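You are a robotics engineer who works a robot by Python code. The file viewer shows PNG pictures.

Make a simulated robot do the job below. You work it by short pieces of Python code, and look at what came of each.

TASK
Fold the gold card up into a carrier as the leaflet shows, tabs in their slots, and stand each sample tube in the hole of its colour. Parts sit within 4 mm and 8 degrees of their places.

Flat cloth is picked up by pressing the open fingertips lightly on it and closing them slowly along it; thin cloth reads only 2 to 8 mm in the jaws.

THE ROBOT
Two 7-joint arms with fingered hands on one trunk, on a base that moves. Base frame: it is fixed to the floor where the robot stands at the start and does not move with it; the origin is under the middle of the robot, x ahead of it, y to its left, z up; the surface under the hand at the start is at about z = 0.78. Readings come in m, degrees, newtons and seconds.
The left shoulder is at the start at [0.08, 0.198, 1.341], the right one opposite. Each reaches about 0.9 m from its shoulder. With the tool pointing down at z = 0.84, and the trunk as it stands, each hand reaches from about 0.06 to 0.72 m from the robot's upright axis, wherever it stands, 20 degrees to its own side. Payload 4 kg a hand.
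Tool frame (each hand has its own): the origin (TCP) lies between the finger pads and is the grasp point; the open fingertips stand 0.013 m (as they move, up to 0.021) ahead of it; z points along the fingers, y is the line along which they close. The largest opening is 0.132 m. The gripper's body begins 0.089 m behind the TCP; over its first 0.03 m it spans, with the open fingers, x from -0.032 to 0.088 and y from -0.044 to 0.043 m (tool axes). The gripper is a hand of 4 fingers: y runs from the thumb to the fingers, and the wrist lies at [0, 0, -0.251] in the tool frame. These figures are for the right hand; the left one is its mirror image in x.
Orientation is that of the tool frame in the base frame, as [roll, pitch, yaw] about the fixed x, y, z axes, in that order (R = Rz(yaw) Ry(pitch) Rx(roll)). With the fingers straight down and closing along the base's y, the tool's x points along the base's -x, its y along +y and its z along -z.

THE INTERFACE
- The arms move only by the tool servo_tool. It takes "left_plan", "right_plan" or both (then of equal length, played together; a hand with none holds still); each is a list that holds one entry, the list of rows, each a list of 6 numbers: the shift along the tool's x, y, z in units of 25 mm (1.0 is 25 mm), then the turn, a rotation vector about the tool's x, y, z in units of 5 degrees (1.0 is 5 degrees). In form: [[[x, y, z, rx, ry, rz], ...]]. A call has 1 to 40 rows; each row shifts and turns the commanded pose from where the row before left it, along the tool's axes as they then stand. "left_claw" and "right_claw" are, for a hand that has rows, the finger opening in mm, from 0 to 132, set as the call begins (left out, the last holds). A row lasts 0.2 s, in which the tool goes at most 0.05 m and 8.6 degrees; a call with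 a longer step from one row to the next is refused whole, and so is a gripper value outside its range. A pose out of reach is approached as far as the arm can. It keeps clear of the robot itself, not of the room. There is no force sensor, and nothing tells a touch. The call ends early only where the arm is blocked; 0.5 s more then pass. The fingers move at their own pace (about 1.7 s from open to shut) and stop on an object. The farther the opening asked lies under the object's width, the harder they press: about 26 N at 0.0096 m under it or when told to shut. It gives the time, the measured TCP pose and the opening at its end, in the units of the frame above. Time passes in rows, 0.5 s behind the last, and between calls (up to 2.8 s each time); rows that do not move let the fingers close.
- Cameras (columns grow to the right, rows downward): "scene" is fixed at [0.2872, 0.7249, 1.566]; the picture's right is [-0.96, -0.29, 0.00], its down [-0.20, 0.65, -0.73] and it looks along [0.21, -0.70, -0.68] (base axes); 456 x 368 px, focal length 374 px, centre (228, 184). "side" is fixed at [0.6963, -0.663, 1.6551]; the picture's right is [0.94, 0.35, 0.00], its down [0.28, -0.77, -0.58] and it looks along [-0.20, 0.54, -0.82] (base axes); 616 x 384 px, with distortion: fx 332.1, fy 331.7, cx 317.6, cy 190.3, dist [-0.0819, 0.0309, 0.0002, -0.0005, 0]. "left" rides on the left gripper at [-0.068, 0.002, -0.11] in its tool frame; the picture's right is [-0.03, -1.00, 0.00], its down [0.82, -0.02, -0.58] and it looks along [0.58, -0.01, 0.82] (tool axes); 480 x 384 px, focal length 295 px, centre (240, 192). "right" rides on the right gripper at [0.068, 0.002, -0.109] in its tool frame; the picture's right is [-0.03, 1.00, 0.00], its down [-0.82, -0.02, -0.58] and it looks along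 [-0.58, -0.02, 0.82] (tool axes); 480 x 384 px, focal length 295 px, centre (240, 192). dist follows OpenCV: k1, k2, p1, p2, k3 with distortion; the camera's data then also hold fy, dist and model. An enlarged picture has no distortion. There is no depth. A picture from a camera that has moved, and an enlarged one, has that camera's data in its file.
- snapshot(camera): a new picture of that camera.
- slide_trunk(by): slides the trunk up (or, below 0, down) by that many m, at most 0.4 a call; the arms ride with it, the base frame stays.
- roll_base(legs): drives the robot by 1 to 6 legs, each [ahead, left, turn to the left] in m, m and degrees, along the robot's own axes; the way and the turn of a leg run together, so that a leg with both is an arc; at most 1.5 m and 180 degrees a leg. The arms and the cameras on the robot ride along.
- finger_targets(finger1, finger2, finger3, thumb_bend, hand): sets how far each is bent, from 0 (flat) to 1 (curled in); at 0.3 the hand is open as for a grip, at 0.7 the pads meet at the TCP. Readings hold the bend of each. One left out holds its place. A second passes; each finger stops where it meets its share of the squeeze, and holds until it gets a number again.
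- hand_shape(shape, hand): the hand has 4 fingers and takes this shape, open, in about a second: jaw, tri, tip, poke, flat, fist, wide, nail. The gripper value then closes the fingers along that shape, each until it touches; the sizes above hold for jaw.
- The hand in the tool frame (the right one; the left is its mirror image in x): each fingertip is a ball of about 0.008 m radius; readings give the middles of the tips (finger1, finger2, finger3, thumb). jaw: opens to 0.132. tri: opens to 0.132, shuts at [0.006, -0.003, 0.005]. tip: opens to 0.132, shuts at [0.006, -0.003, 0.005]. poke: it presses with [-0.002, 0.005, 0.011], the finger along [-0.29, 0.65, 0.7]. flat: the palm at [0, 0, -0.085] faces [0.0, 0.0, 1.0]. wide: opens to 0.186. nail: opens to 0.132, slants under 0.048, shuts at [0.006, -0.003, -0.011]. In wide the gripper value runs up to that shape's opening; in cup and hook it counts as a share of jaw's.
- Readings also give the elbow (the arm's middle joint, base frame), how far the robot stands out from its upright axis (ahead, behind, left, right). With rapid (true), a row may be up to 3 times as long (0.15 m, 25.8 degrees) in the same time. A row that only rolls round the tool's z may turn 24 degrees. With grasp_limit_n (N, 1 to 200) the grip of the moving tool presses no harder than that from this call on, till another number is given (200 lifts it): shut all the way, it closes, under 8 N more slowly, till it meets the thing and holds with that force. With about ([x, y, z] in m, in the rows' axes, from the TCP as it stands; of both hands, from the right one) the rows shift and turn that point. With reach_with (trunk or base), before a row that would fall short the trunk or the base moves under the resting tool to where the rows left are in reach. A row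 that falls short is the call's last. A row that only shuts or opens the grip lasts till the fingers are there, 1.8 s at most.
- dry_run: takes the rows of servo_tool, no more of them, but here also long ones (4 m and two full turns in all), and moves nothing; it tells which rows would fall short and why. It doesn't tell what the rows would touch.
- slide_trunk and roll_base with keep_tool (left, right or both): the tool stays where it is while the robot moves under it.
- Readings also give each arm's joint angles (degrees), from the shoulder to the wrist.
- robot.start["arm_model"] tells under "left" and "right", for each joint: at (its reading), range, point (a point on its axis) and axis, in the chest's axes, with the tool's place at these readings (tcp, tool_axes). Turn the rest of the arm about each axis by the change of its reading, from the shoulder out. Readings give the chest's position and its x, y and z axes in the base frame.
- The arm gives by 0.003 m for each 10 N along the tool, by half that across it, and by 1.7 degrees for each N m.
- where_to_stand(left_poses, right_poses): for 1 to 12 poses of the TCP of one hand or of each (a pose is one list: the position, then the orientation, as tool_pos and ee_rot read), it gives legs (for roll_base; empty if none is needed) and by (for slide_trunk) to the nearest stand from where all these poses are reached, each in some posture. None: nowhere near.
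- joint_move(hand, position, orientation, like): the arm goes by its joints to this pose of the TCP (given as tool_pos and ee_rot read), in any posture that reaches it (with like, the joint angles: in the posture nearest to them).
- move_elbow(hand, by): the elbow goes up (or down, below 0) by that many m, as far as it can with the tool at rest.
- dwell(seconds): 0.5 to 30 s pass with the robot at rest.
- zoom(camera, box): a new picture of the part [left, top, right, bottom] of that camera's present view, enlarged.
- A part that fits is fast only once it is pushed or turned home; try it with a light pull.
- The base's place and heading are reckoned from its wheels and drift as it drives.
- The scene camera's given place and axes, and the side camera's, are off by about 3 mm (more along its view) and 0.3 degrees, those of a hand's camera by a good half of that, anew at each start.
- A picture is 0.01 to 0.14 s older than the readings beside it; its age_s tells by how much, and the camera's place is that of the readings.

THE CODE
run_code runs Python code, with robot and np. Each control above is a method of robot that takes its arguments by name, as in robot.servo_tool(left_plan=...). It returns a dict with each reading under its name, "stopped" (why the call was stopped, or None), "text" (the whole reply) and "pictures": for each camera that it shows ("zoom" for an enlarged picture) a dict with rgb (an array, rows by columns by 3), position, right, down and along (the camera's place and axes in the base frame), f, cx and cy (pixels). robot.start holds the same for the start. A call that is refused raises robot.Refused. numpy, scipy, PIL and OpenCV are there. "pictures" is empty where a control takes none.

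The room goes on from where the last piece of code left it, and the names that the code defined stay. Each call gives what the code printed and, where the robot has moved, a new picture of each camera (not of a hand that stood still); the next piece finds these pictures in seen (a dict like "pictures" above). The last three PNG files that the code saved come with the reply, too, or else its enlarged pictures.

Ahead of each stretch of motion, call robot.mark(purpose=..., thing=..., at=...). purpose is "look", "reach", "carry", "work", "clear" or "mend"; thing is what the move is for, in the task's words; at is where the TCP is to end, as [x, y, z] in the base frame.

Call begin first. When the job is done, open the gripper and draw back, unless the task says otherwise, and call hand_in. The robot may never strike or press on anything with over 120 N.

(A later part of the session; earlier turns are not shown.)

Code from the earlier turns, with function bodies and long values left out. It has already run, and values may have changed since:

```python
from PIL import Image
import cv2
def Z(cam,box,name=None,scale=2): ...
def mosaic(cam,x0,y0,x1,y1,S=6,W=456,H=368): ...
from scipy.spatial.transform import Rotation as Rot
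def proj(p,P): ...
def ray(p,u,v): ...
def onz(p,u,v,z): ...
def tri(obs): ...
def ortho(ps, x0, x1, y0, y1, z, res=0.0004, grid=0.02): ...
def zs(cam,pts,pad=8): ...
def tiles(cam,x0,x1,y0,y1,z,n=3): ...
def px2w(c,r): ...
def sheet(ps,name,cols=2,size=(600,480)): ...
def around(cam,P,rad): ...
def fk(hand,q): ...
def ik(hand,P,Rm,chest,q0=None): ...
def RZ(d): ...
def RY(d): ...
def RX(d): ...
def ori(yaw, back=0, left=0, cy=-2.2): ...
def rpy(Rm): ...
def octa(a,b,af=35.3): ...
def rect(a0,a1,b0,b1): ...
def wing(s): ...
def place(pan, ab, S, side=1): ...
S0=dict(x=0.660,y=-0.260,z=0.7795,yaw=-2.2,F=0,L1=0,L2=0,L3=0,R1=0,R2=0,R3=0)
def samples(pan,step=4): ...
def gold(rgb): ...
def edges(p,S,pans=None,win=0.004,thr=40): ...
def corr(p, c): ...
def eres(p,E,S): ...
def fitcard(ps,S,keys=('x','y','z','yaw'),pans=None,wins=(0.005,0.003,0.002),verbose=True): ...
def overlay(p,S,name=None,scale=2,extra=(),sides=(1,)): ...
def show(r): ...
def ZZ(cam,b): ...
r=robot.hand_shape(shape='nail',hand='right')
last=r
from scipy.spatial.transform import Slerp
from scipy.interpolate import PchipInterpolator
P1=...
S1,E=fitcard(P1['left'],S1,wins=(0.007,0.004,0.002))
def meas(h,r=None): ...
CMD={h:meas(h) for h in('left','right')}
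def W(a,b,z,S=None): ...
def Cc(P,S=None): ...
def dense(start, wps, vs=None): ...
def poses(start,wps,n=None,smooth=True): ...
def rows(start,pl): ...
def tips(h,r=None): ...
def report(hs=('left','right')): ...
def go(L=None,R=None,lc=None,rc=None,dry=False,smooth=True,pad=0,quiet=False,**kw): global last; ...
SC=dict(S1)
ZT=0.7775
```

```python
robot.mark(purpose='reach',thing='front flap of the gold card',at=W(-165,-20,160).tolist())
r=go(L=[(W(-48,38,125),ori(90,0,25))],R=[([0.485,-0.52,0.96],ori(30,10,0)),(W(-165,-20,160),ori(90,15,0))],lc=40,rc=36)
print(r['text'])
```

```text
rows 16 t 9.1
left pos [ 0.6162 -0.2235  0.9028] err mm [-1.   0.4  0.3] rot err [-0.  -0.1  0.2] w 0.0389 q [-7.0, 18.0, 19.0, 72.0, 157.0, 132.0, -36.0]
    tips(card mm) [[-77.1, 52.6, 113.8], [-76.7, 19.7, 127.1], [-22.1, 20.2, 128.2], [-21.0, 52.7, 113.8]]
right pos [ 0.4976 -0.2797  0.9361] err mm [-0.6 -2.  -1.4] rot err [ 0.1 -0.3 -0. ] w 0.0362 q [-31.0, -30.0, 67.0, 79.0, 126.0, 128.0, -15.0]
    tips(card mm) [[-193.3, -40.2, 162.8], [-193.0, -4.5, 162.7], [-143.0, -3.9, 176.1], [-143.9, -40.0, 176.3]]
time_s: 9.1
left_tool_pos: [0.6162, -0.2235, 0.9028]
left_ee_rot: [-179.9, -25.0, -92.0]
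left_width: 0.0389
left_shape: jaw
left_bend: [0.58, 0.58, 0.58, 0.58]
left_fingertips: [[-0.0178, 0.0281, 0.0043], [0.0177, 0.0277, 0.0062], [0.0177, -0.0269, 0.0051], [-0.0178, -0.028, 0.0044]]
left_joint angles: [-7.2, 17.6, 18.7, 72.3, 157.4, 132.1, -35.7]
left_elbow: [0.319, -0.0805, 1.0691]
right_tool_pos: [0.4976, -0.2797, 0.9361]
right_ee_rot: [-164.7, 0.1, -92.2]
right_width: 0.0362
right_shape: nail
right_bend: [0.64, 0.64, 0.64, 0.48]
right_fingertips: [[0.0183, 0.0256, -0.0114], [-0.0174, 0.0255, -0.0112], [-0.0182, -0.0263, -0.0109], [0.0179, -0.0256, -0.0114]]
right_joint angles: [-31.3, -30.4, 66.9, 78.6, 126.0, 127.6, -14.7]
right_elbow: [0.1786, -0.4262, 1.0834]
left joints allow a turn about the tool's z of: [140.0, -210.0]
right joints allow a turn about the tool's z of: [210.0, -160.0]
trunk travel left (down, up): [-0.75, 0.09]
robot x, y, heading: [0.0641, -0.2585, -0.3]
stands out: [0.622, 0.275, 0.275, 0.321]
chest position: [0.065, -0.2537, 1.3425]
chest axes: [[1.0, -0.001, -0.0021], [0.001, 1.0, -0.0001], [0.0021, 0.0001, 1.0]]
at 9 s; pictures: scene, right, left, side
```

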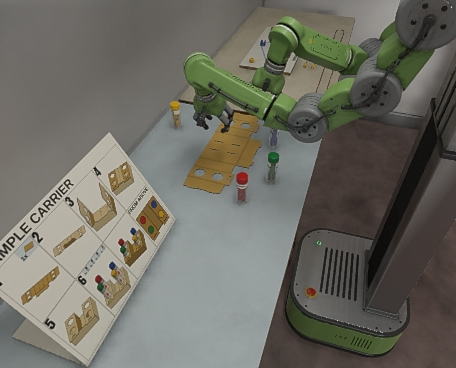

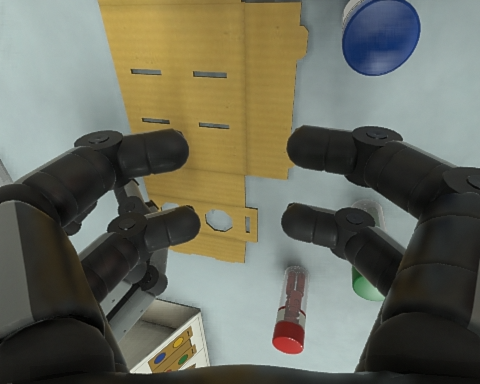

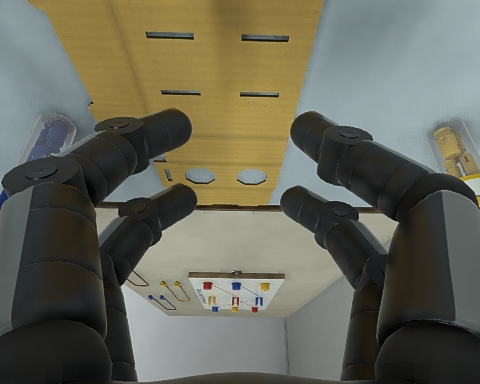

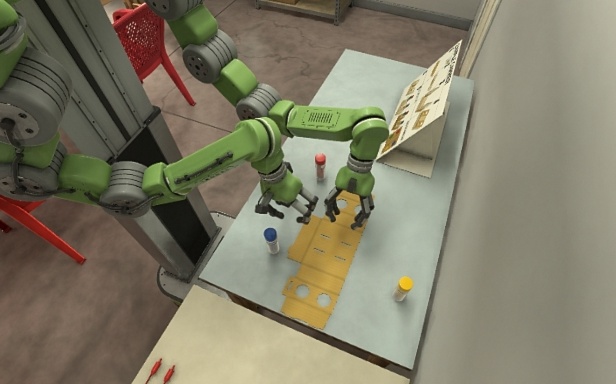

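```python
a=ZZ('right',[270,105,420,255]); b=around('side',meas('right')[0]+[0,0,0.03],0.085); c=around('side',meas('left')[0]+[0,0.01,0.03],0.085); d=around('scene',meas('left')[0]+[0,0.01,0.03],0.085)
FZ=dict(a=a,b=b,c=c,d=d,Rp=meas('right'),Lp=meas('left'),r=last)
def big(p,s=1.6): return cv2.resize(p['rgb'],None,fx=s,fy=s,interpolation=cv2.INTER_CUBIC)
sheet([big(a,2)],'a.png',1); sheet([big(b),big(c)],'b.png',2); sheet([big(d,2)],'c.png',1)
```

```text
at 9 s; pictures: a.png, b.png, c.png
```

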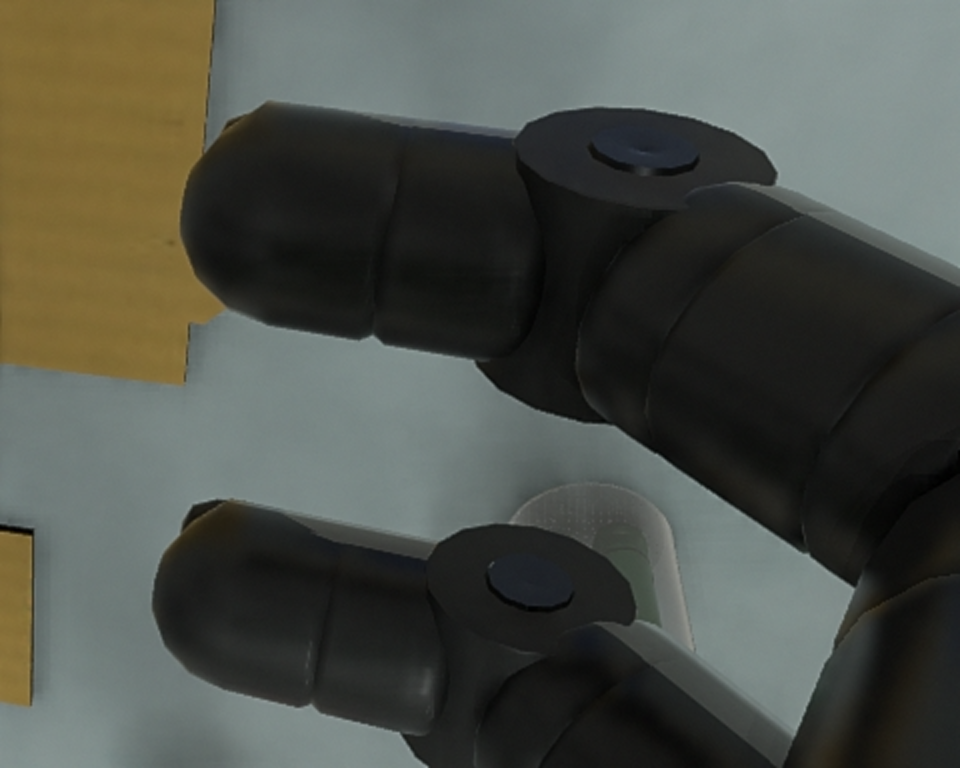

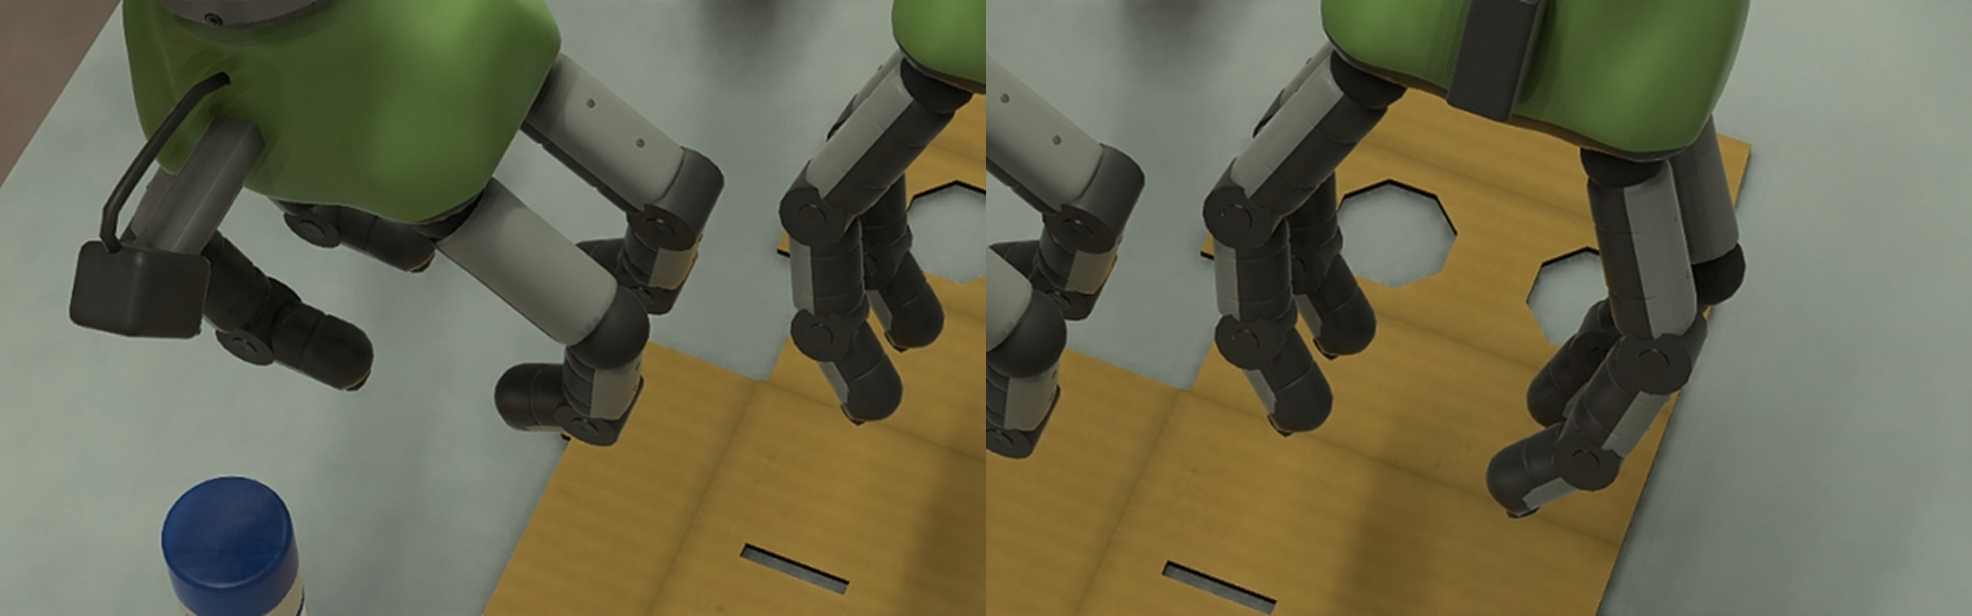

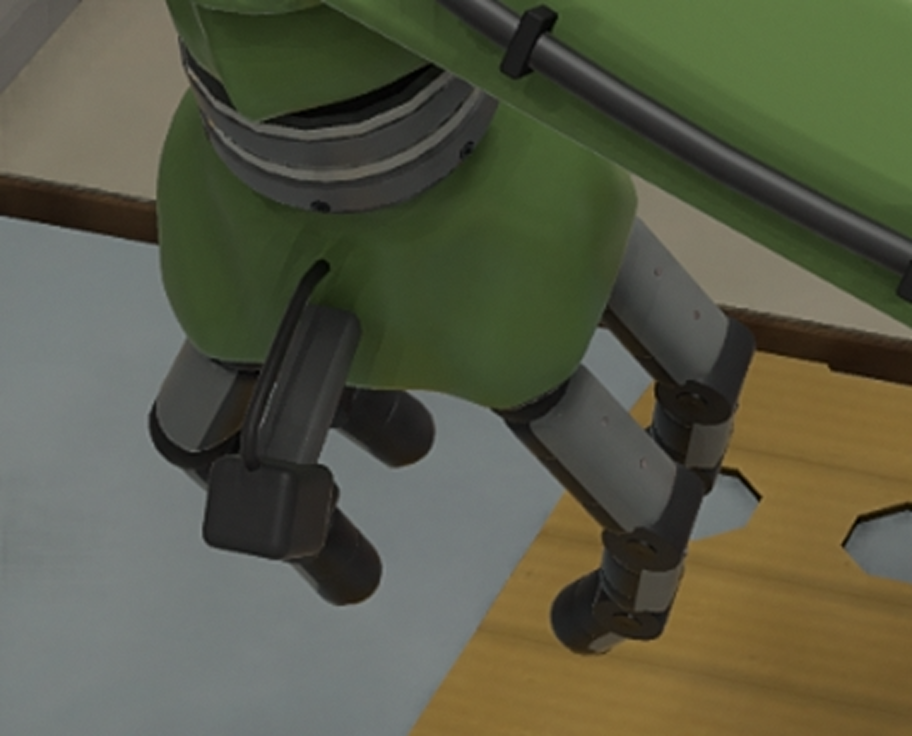

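```python
def ontool(p,u,v,pose,x):
    o,d=ray(p,u,v); o=pose[1].T@(o-pose[0]); d=pose[1].T@d; return ((o+d*(x-o[0])/d[0])*1000).round(1)
Rp,Lp=FZ['Rp'],FZ['Lp']
print('cam: DIP1',ontool(FZ['a'],322.5,74,Rp,0.028),'DIP2',ontool(FZ['a'],265,290,Rp,-0.008),'tip1',ontool(FZ['a'],145,107,Rp,0.018),'tip2',ontool(FZ['a'],122,300,Rp,-0.018),'nail2',ontool(FZ['a'],96,253,Rp,-0.013))
s=1.6
for n,u,v,x in [('tip1',343,360,.018),('DIP1',245,345,.028),('nail1',362,388,.023),('DIP2',312,227,-.008),('nail2',422,271,-.013),('PIP3',657,226,-.008),('DIP3',648,298,-.008),('thDIP',592,425,.028),('thtip',526,397,.018),('thPIP',607,328,.018)]:
    print(n,ontool(FZ['b'],u/s,v/s,Rp,x))
for n,u,v,x in [('base2',1366,78,.018),('PIP2',1237,214,.028),('DIP2',1238,340,.028),('tip2',1302,400,.018),('nail2',1287,435,.023),('PIP3',1657,360,.028),('DIP3',1586,465,.028),('tip3',1516,482,.018),('nail3',1512,517,.023)]:
    print('L',n,ontool(FZ['c'],(u-986)/s,v/s,Lp,x))
e=around('side',tips('right')[0],0.012); f=around('side',tips('left')[1],0.012)
sheet([big(e),big(f)],'a.png',2)
P2={'left':[ZZ('left',b) for b in([100,0,330,184],)],'right':[ZZ('right',b) for b in([90,0,320,184],[140,130,300,270])]}
for c in P2: fitcard(P2[c],SC,wins=(0.006,0.003,0.002))
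Image.fromarray(np.hstack([big(e),big(f)])).save('a.png')
```

```text
cam: DIP1 [ 28.   44.8 -24.9] DIP2 [ -8.   45.5 -23. ] tip1 [ 18.   26.5 -12.8] tip2 [-18.   26.4 -13.3] nail2 [-13.   22.5  -6.6]
tip1 [ 18.   29.5 -15.7]
DIP1 [ 28.   46.6 -30.2]
nail1 [ 23.   22.4 -13.1]
DIP2 [ -8.   46.2 -31.1]
nail2 [-13.   23.5 -13.1]
PIP3 [ -8.  -58.3 -60. ]
DIP3 [ -8.  -47.  -29.2]
thDIP [ 28.  -48.2 -28.2]
thtip [ 18.  -22.3 -16.9]
thPIP [ 18.  -55.7 -54.8]
L base2 [ 18.   34.9 -88.8]
L PIP2 [ 28.   55.7 -48.9]
L DIP2 [ 28.   49.1 -15.1]
L tip2 [18.  32.7  2.5]
L nail2 [23.  33.4 10.2]
L PIP3 [ 28.  -46.9 -48. ]
L DIP3 [ 28. -38. -14.]
L tip3 [ 18.  -22.3   4.5]
L nail3 [ 23.  -24.1  10.9]
{'x': 0.6655, 'y': -0.263, 'z': 0.7797, 'yaw': -2.0674} 176 med 0.08
{'x': 0.6662, 'y': -0.2624, 'z': 0.7786, 'yaw': -2.1202} 262 med 0.19
at 9 s; pictures: a.png
```

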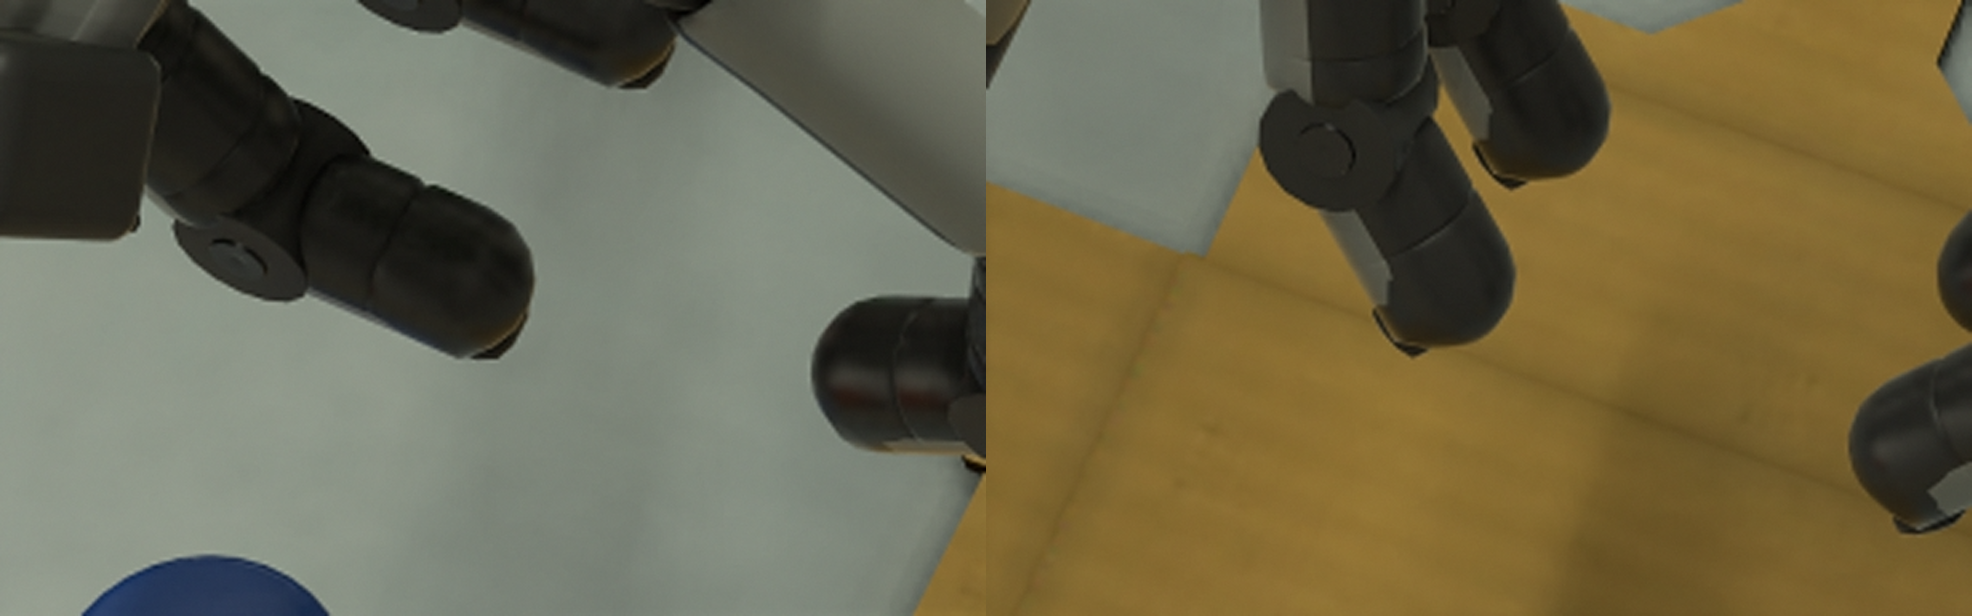

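```python
pr=robot.snapshot(camera='right')['pictures']['right']; pl_=robot.snapshot(camera='left')['pictures']['left']
ZT_=[]
for h,pp in(('right',pr),('left',pl_)):
    for t in tips(h):
        u=proj(pp,t); ZT_.append(ZZ(h,[int(u[0]-35),int(u[1]-28),int(u[0]+35),int(u[1]+28)]))
def bright(im,g=0.55): return (255*(im/255.)**g).astype(np.uint8)
ims=[]
for p,t in zip(ZT_,np.r_[tips('right'),tips('left')]):
    im=bright(p['rgb']).copy(); u=proj(p,t); cv2.drawMarker(im,(int(u[0]),int(u[1])),(0,255,0),cv2.MARKER_CROSS,10,1); ims.append(im)
sheet(ims,'a.png',4)
```

```text
at 9 s; pictures: a.png
```

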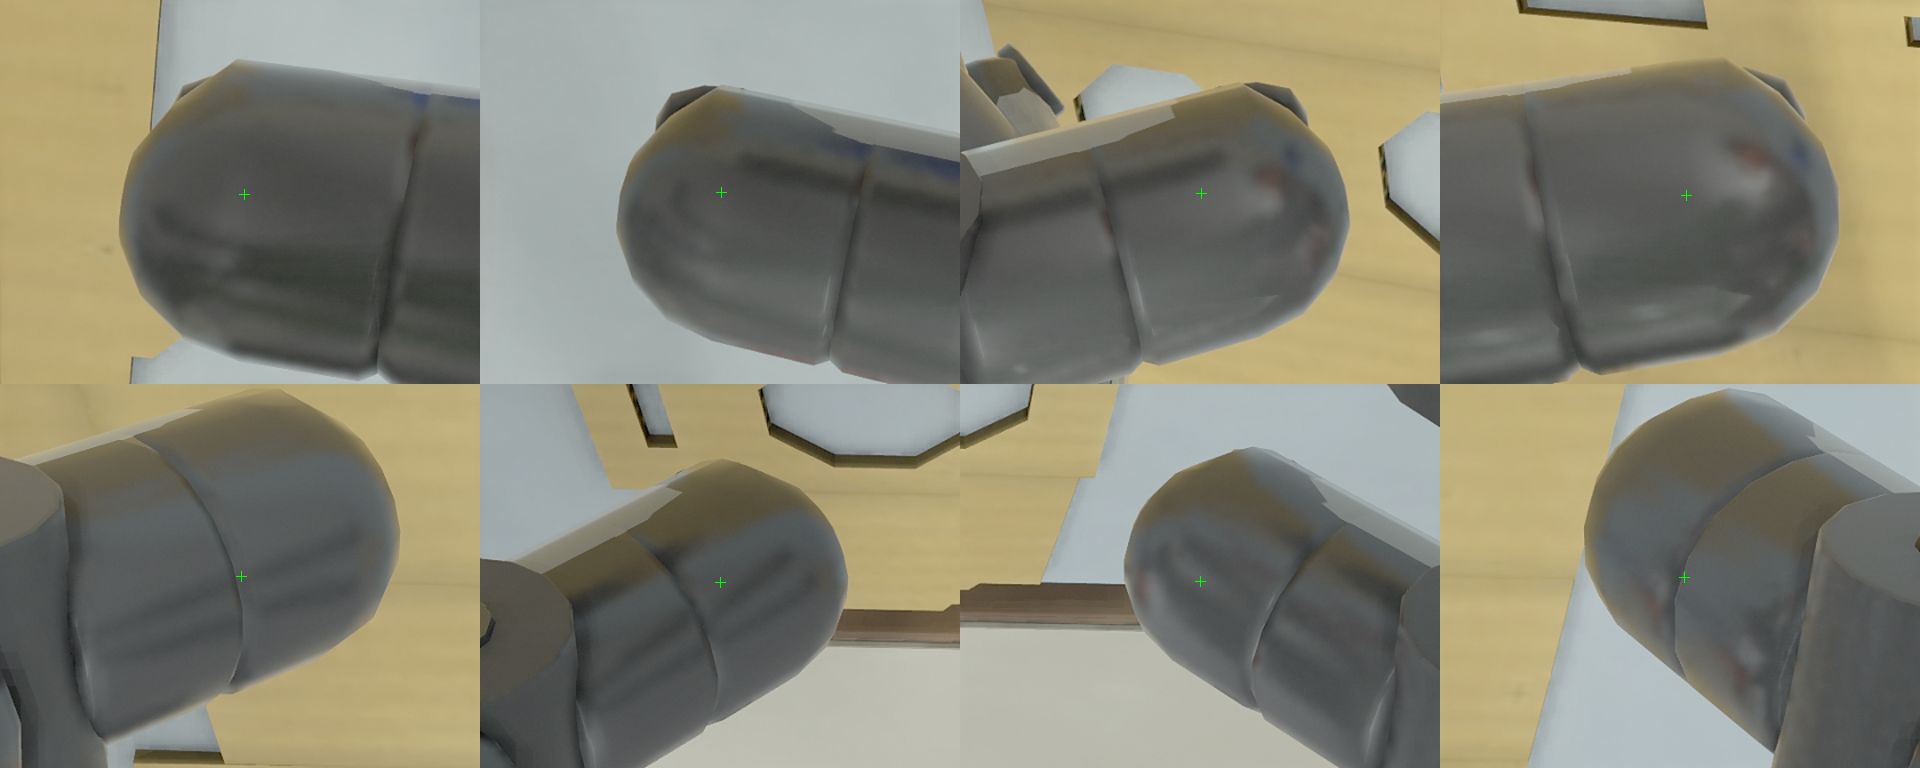

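```python
SC.update(x=0.665,y=-0.263,yaw=-2.08,z=0.779)
def at(tl,a,b,z,Rm,v=35,S=None):
    # pose that puts tool-frame point tl (mm) at card point
    return (W(a,b,z,S)-Rm@np.array(tl)/1000,Rm,v)
RL=ori(90,0,25); RR=ori(90,14,0)
tL=[-18,0,4.5]; tR=[0,25.5,-11.3]
Lw=[at(tL,-42,60,16,RL,20)]; Rw=[at(tR,-182,-10,110,RR),at(tR,-186,-10,14,RR,20)]
go(L=Lw,R=Rw,dry=True)
go(L=[at(tL,-42,60,8,RL,20)],dry=True)
```

```text
9 left hand would fall short: row 6, 7, 8, 9 (row 6: joint 5 at its end (1 is at the shoulder); short by 0.01 m and 0.0 degrees; another posture of the arm reaches the last pose; with reach_with the robot looks for a place from which the rows are in reach)
left fingertips at the last pose, as now bent (base frame): [[0.596, -0.199, 0.793], [0.595, -0.232, 0.808], [0.65, -0.234, 0.808], [0.652, -0.201, 0.793]]
right fingertips at the last pose, as now bent (base frame): [[0.477, -0.285, 0.791], [0.478, -0.249, 0.791], [0.528, -0.251, 0.804], [0.527, -0.287, 0.804]]
8 left hand would fall short: row 5, 6, 7 (row 5: joint 5 at its end (1 is at the shoulder); short by 0.01 m and 0.0 degrees; another posture of the arm reaches the last pose; with reach_with the robot looks for a place from which the rows are in reach)
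left fingertips at the last pose, as now bent (base frame): [[0.597, -0.2, 0.785], [0.595, -0.232, 0.801], [0.65, -0.234, 0.801], [0.653, -0.202, 0.785]]
at 9 s; pictures: scene, side
```

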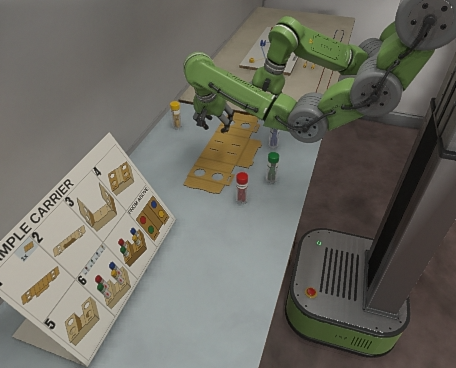

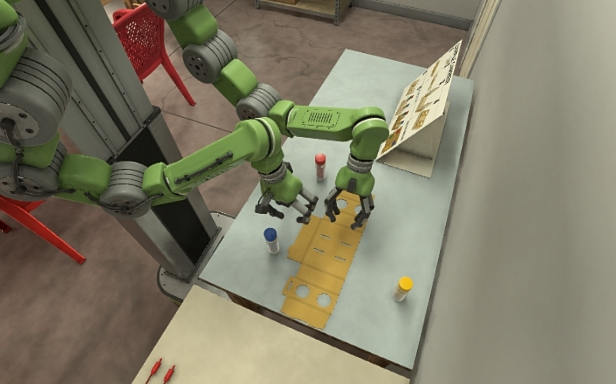

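```python
robot.mark(purpose='reach',thing='gold card',at=Rw[-1][0].tolist())
z0=last['chest position'][2]
r=robot.slide_trunk(by=-0.06); last=r
for h in CMD: CMD[h]=(CMD[h][0]+[0,0,-0.06],CMD[h][1])
report(); print(r['chest position'])
Rw=[at(tR,-183,-11,75,RR,25),at(tR,-186,-10,15,RR,20)]
Lw=[at(tL,-42,60,17,RL,20)]
go(L=Lw,R=Rw,dry=True); go(L=[at(tL,-42,60,6,RL,20)],dry=True)
```

```text
left pos [ 0.6168 -0.2218  0.8424] err mm [-0.4  2.1 -0.1] rot err [-0.  -0.1  0.1] w 0.0389 q [-7.0, 18.0, 18.0, 73.0, 157.0, 133.0, -36.0]
    tips(card mm) [[-77.8, 53.7, 53.4], [-77.4, 20.8, 66.7], [-22.8, 21.2, 67.8], [-21.4, 52.7, 52.2]]
right pos [ 0.4977 -0.2799  0.8783] err mm [-0.5 -2.2  0.8] rot err [ 0.1 -0.3 -0. ] w 0.0362 q [-31.0, -31.0, 68.0, 78.0, 126.0, 128.0, -15.0]
    tips(card mm) [[-194.3, -41.2, 105.0], [-194.1, -5.5, 104.9], [-144.0, -4.8, 118.3], [-144.9, -40.9, 118.5]]
[0.0651, -0.2535, 1.28]
7 every row is in reach
left fingertips at the last pose, as now bent (base frame): [[0.597, -0.2, 0.794], [0.595, -0.232, 0.81], [0.65, -0.234, 0.81], [0.653, -0.202, 0.793]]
right fingertips at the last pose, as now bent (base frame): [[0.477, -0.286, 0.792], [0.478, -0.25, 0.792], [0.528, -0.252, 0.805], [0.527, -0.288, 0.805]]
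3 every row is in reach
left fingertips at the last pose, as now bent (base frame): [[0.597, -0.199, 0.783], [0.595, -0.232, 0.799], [0.65, -0.234, 0.799], [0.653, -0.202, 0.783]]
at 10 s; pictures: scene, right, left, side
```

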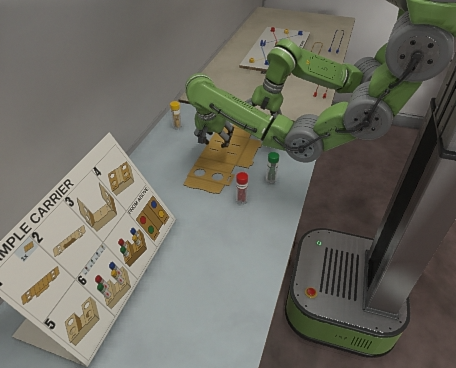

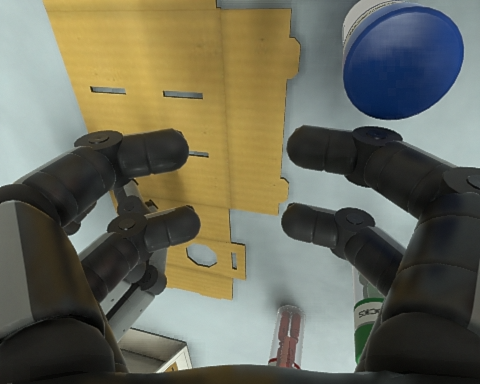

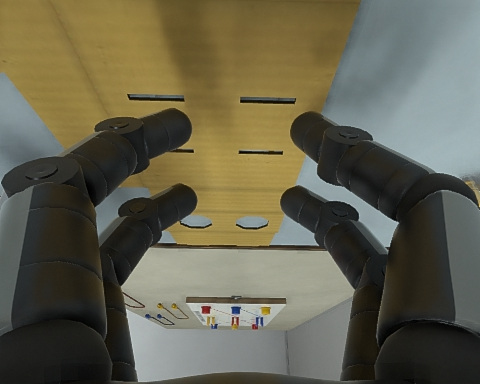

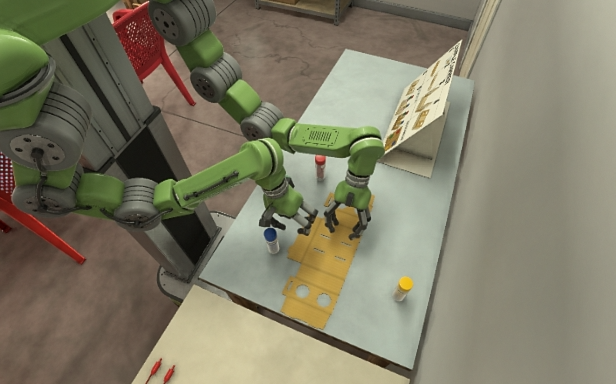

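```python
pp=seen['right']; cb=Cc(onz(pp,404,61,0.8735)); print('blue cap',cb)
assert cb[0]<-219
r=go(L=Lw,R=Rw)
P3={'left':[ZZ('left',b) for b in([100,0,380,224],)],'right':[ZZ('right',b) for b in([40,0,330,232],)]}
for c in P3: fitcard(P3[c],SC,wins=(0.005,0.003,0.002))
e=around('side',tips('right')[:2].mean(0),0.03); f=ZZ('right',[240,90,380,250])
sheet([big(e),big(f)],'a.png',2)
```

```text
blue cap [-221.4  -70.3   96. ]
rows 7 t 12.2
left pos [ 0.6229 -0.2154  0.806 ] err mm [-1.8  0.5 -0.2] rot err [0.  0.  0.2] w 0.0389 q [-6.0, 20.0, 14.0, 69.0, 162.0, 124.0, -34.0]
    tips(card mm) [[-71.9, 60.3, 17.1], [-71.5, 27.3, 30.4], [-16.9, 27.9, 31.4], [-15.6, 59.3, 15.7]]
right pos [ 0.5049 -0.2701  0.788 ] err mm [-1.3 -2.8  0.3] rot err [ 0.1 -0.2 -0.1] w 0.0362 q [-32.0, -24.0, 53.0, 74.0, 136.0, 111.0, -3.0]
    tips(card mm) [[-187.4, -31.1, 15.2], [-187.1, 4.6, 15.1], [-136.8, 5.2, 27.6], [-137.8, -30.9, 27.8]]
{'x': 0.6637, 'y': -0.2636, 'z': 0.7802, 'yaw': -2.2551} 41 med 0.11
{'x': 0.6632, 'y': -0.2723, 'z': 0.7896, 'yaw': -2.3052} 29 med 0.03
at 12 s; pictures: scene, right, left, side, a.png
```

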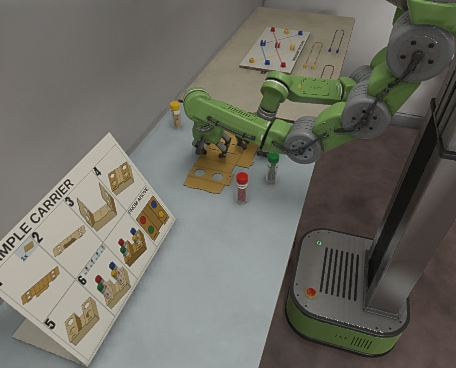

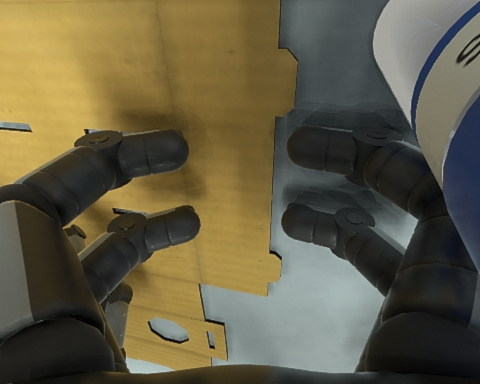

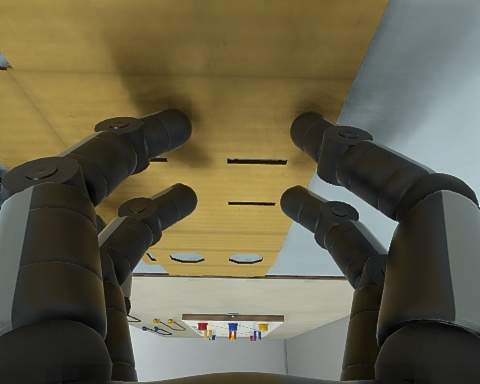

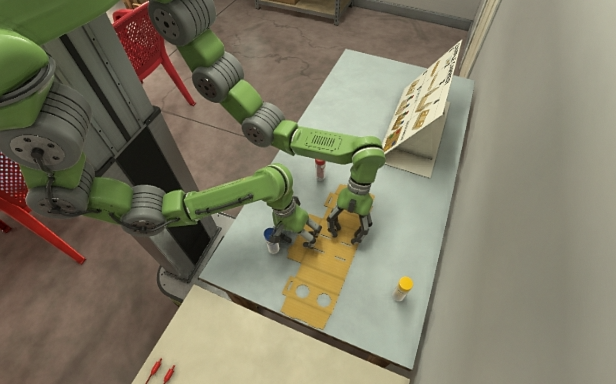

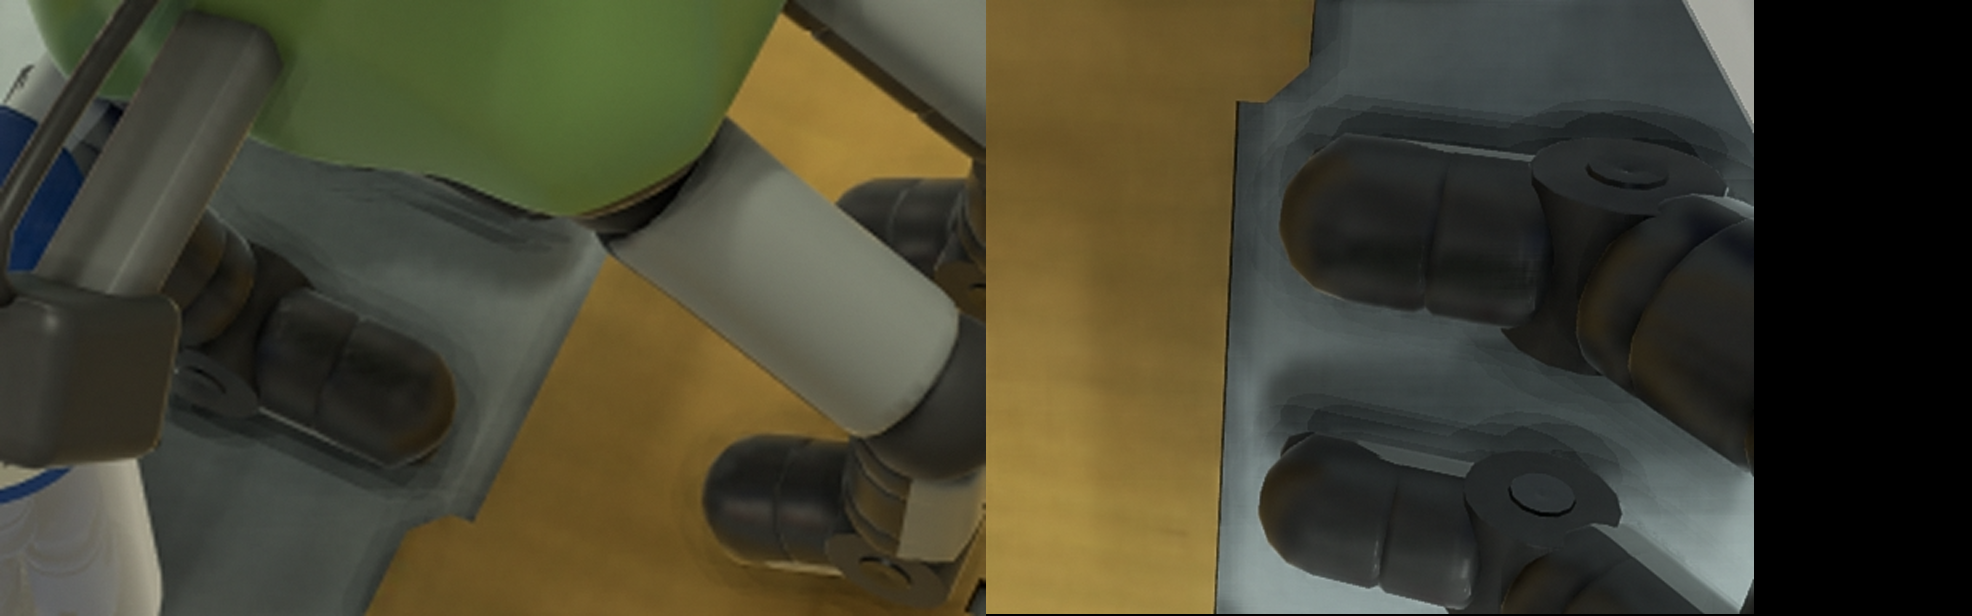

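```python
CMD['right']=(CMD['right'][0]+[-0.0008,-0.0024,0],CMD['right'][1]); CMD['left']=(CMD['left'][0]+[-0.001,0.0008,0],CMD['left'][1])
robot.mark(purpose='work',thing='front flap of the gold card',at=at(tR,-185,-12,7,RR)[0].tolist())
r=go(L=[at(tL,-43,60,8,RL,4)],R=[at(tR,-185,-12,7,RR,4)])
print(r['left_fingertips'],r['right_fingertips'])
f=ZZ('right',[240,90,380,250]); sheet([big(f)],'a.png',1)
```

```text
rows 3 t 13.3
left pos [ 0.6235 -0.2153  0.8048] err mm [-0.2  0.6  7.6] rot err [0.2 0.1 0.3] w 0.0397 q [-6.0, 21.0, 13.0, 68.0, 162.0, 123.0, -34.0]
    tips(card mm) [[-72.9, 59.8, 15.5], [-70.9, 27.4, 29.1], [-16.3, 28.0, 30.1], [-14.8, 61.0, 15.0]]
right pos [ 0.5063 -0.2684  0.7818] err mm [-0.8  0.9  2.1] rot err [ 0.2 -0.2 -0. ] w 0.0366 q [-31.0, -23.0, 52.0, 73.0, 137.0, 110.0, -3.0]
    tips(card mm) [[-185.3, -29.6, 9.1], [-185.3, 6.7, 9.4], [-135.5, 6.9, 21.4], [-136.4, -29.2, 21.6]]
[[-0.0174, 0.0296, 0.005], [0.0177, 0.0277, 0.0062], [0.0177, -0.0269, 0.0051], [-0.0185, -0.0285, 0.0049]] [[0.0185, 0.0248, -0.0113], [-0.0178, 0.0249, -0.0115], [-0.0182, -0.0263, -0.0109], [0.0179, -0.0256, -0.0114]]
at 13 s; pictures: scene, right, side, a.png
```

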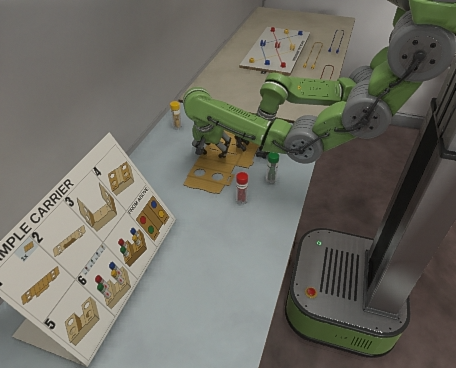

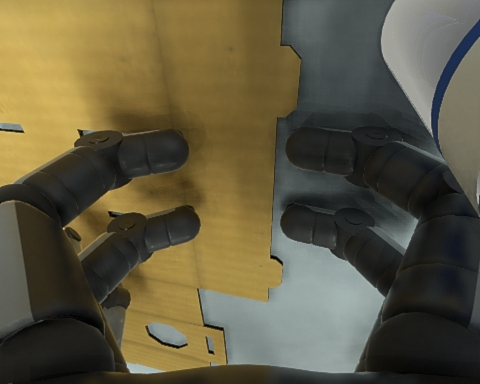

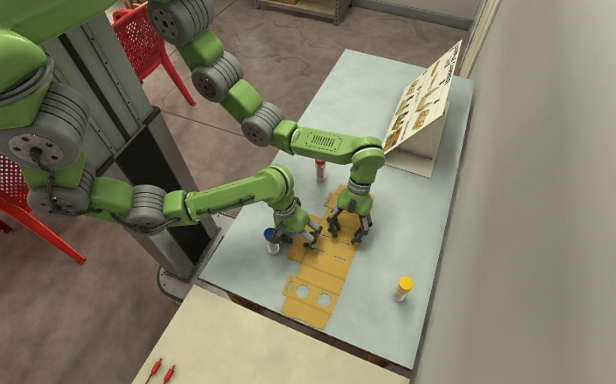

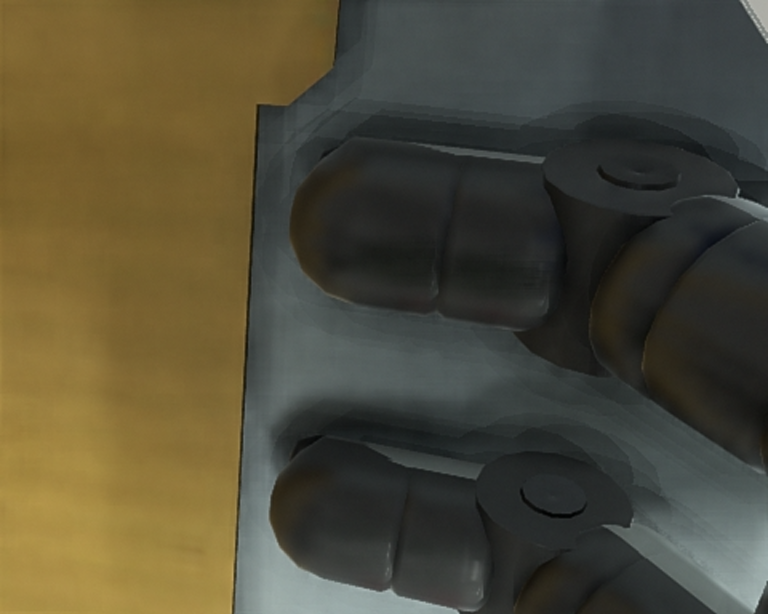

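```python
r=go(L=[at(tL,-43,60,10.5,RL,3)],R=[at(tR,-176.5,-12,7.7,RR,2.5)])
print(r['left_fingertips'],r['right_fingertips'])
f=ZZ('right',[200,60,380,250]); e=around('side',tips('right')[:2].mean(0),0.03); sheet([big(f),big(e)],'a.png',2)
```

```text
rows 6 t 15.0
left pos [ 0.6234 -0.2151  0.8053] err mm [-0.3  0.8  5.6] rot err [0.2 0.4 0.1] w 0.0397 q [-6.0, 21.0, 13.0, 68.0, 162.0, 124.0, -34.0]
    tips(card mm) [[-71.5, 59.6, 15.0], [-71.0, 27.7, 29.8], [-16.4, 28.2, 30.4], [-14.9, 61.1, 15.4]]
right pos [ 0.5146 -0.2679  0.7854] err mm [-1.   1.7  5. ] rot err [ 0.3 -0.1 -0. ] w 0.0364 q [-31.0, -21.0, 52.0, 72.0, 137.0, 110.0, -3.0]
    tips(card mm) [[-179.1, -27.9, 10.9], [-178.3, 7.9, 11.0], [-127.2, 7.7, 25.0], [-128.1, -28.4, 25.1]]
[[-0.0175, 0.0281, 0.0062], [0.0177, 0.0277, 0.0062], [0.0177, -0.0269, 0.0051], [-0.0185, -0.0285, 0.0049]] [[0.0176, 0.0273, -0.01], [-0.0182, 0.0266, -0.0098], [-0.0182, -0.0263, -0.0109], [0.0179, -0.0256, -0.0114]]
at 15 s; pictures: scene, right, side, a.png
```

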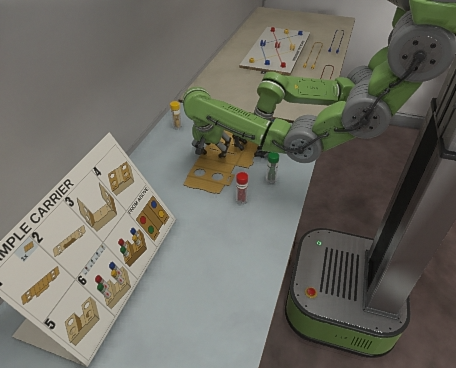

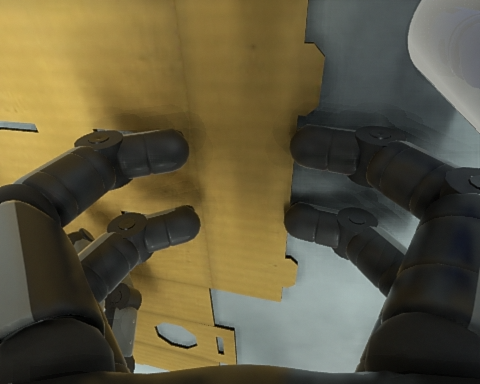

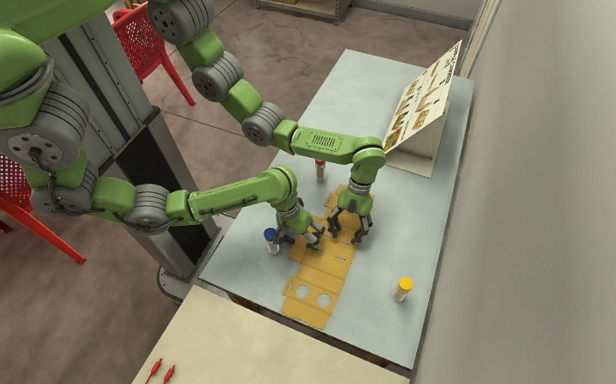

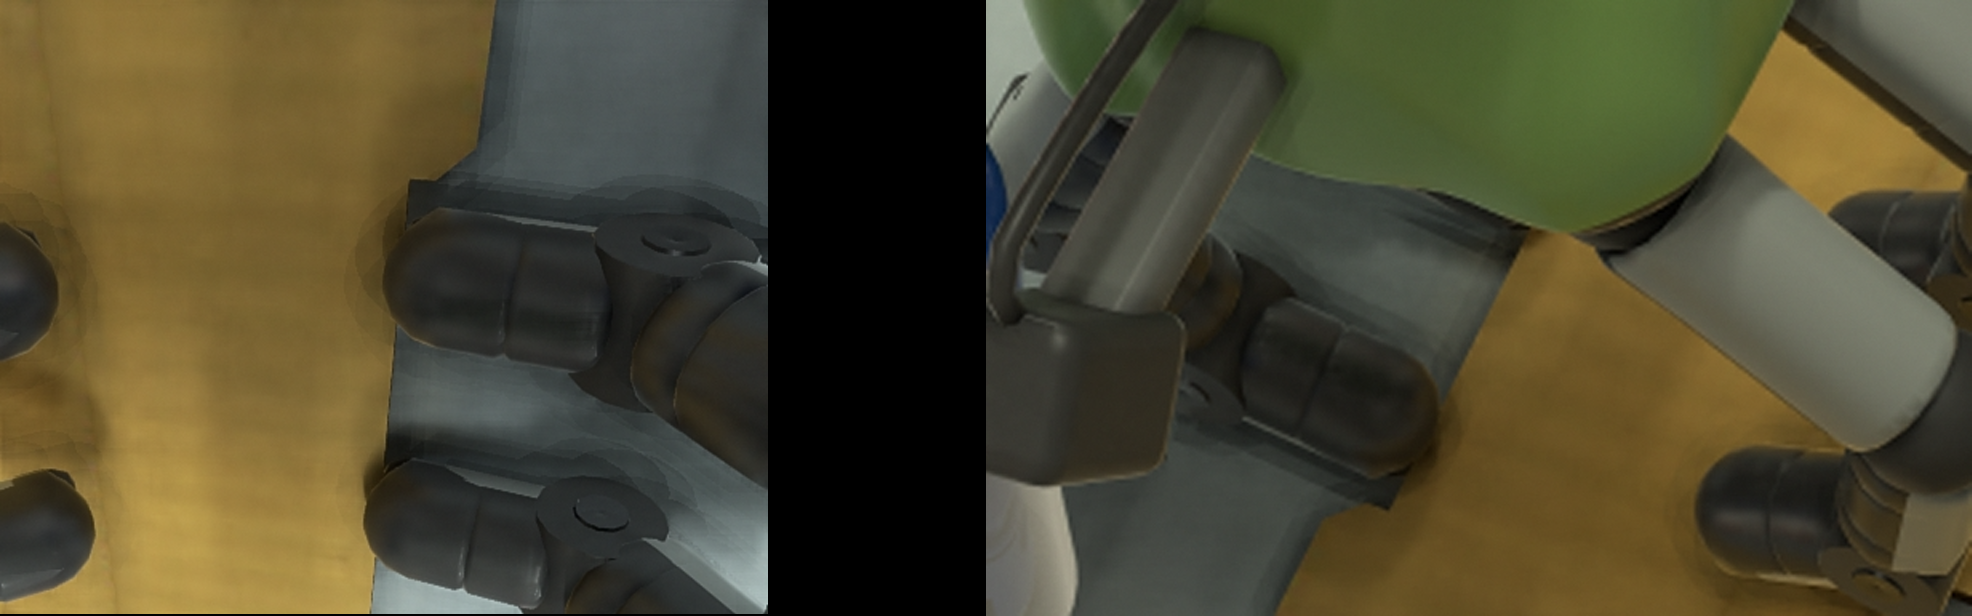

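```python
f=ZZ('right',[270,190,320,230]); g=ZZ('right',[275,112,325,152]); sheet([bright(big(f)),bright(big(g))],'a.png',2)
```

```text
at 15 s; pictures: a.png
```

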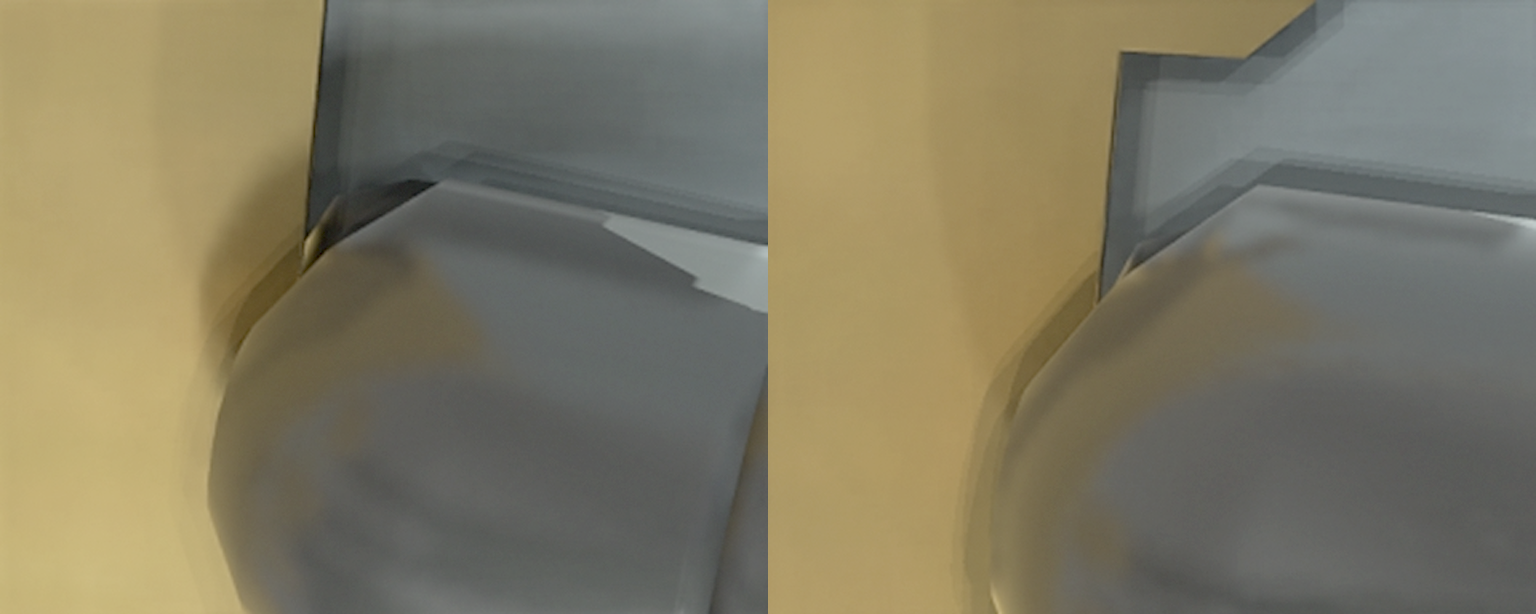

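```python
r=go(R=[at(tR,-175.5,-12,14,RR,3),at(tR,-173.5,-12,22,RR,3)])
print(r['left_fingertips'],r['right_fingertips'])
f=ZZ('right',[200,60,380,250]); e=around('side',tips('right')[:2].mean(0),0.04); sheet([big(f),big(e)],'a.png',2)
```

```text
rows 7 t 16.9
right pos [ 0.5172 -0.2685  0.7951] err mm [-1.4  1.2  0.4] rot err [ 0.4 -0.4 -0.2] w 0.0357 q [-30.0, -21.0, 53.0, 72.0, 136.0, 112.0, -5.0]
    tips(card mm) [[-175.2, -28.5, 21.5], [-175.1, 7.6, 21.5], [-124.6, 7.1, 34.8], [-125.6, -29.0, 34.9]]
[[-0.0175, 0.028, 0.0049], [0.0177, 0.0277, 0.0062], [0.0177, -0.0269, 0.0051], [-0.0185, -0.0285, 0.0049]] [[0.0178, 0.0257, -0.0108], [-0.0183, 0.0259, -0.0105], [-0.0182, -0.0263, -0.0109], [0.0179, -0.0256, -0.0114]]
at 17 s; pictures: scene, right, side, a.png
```

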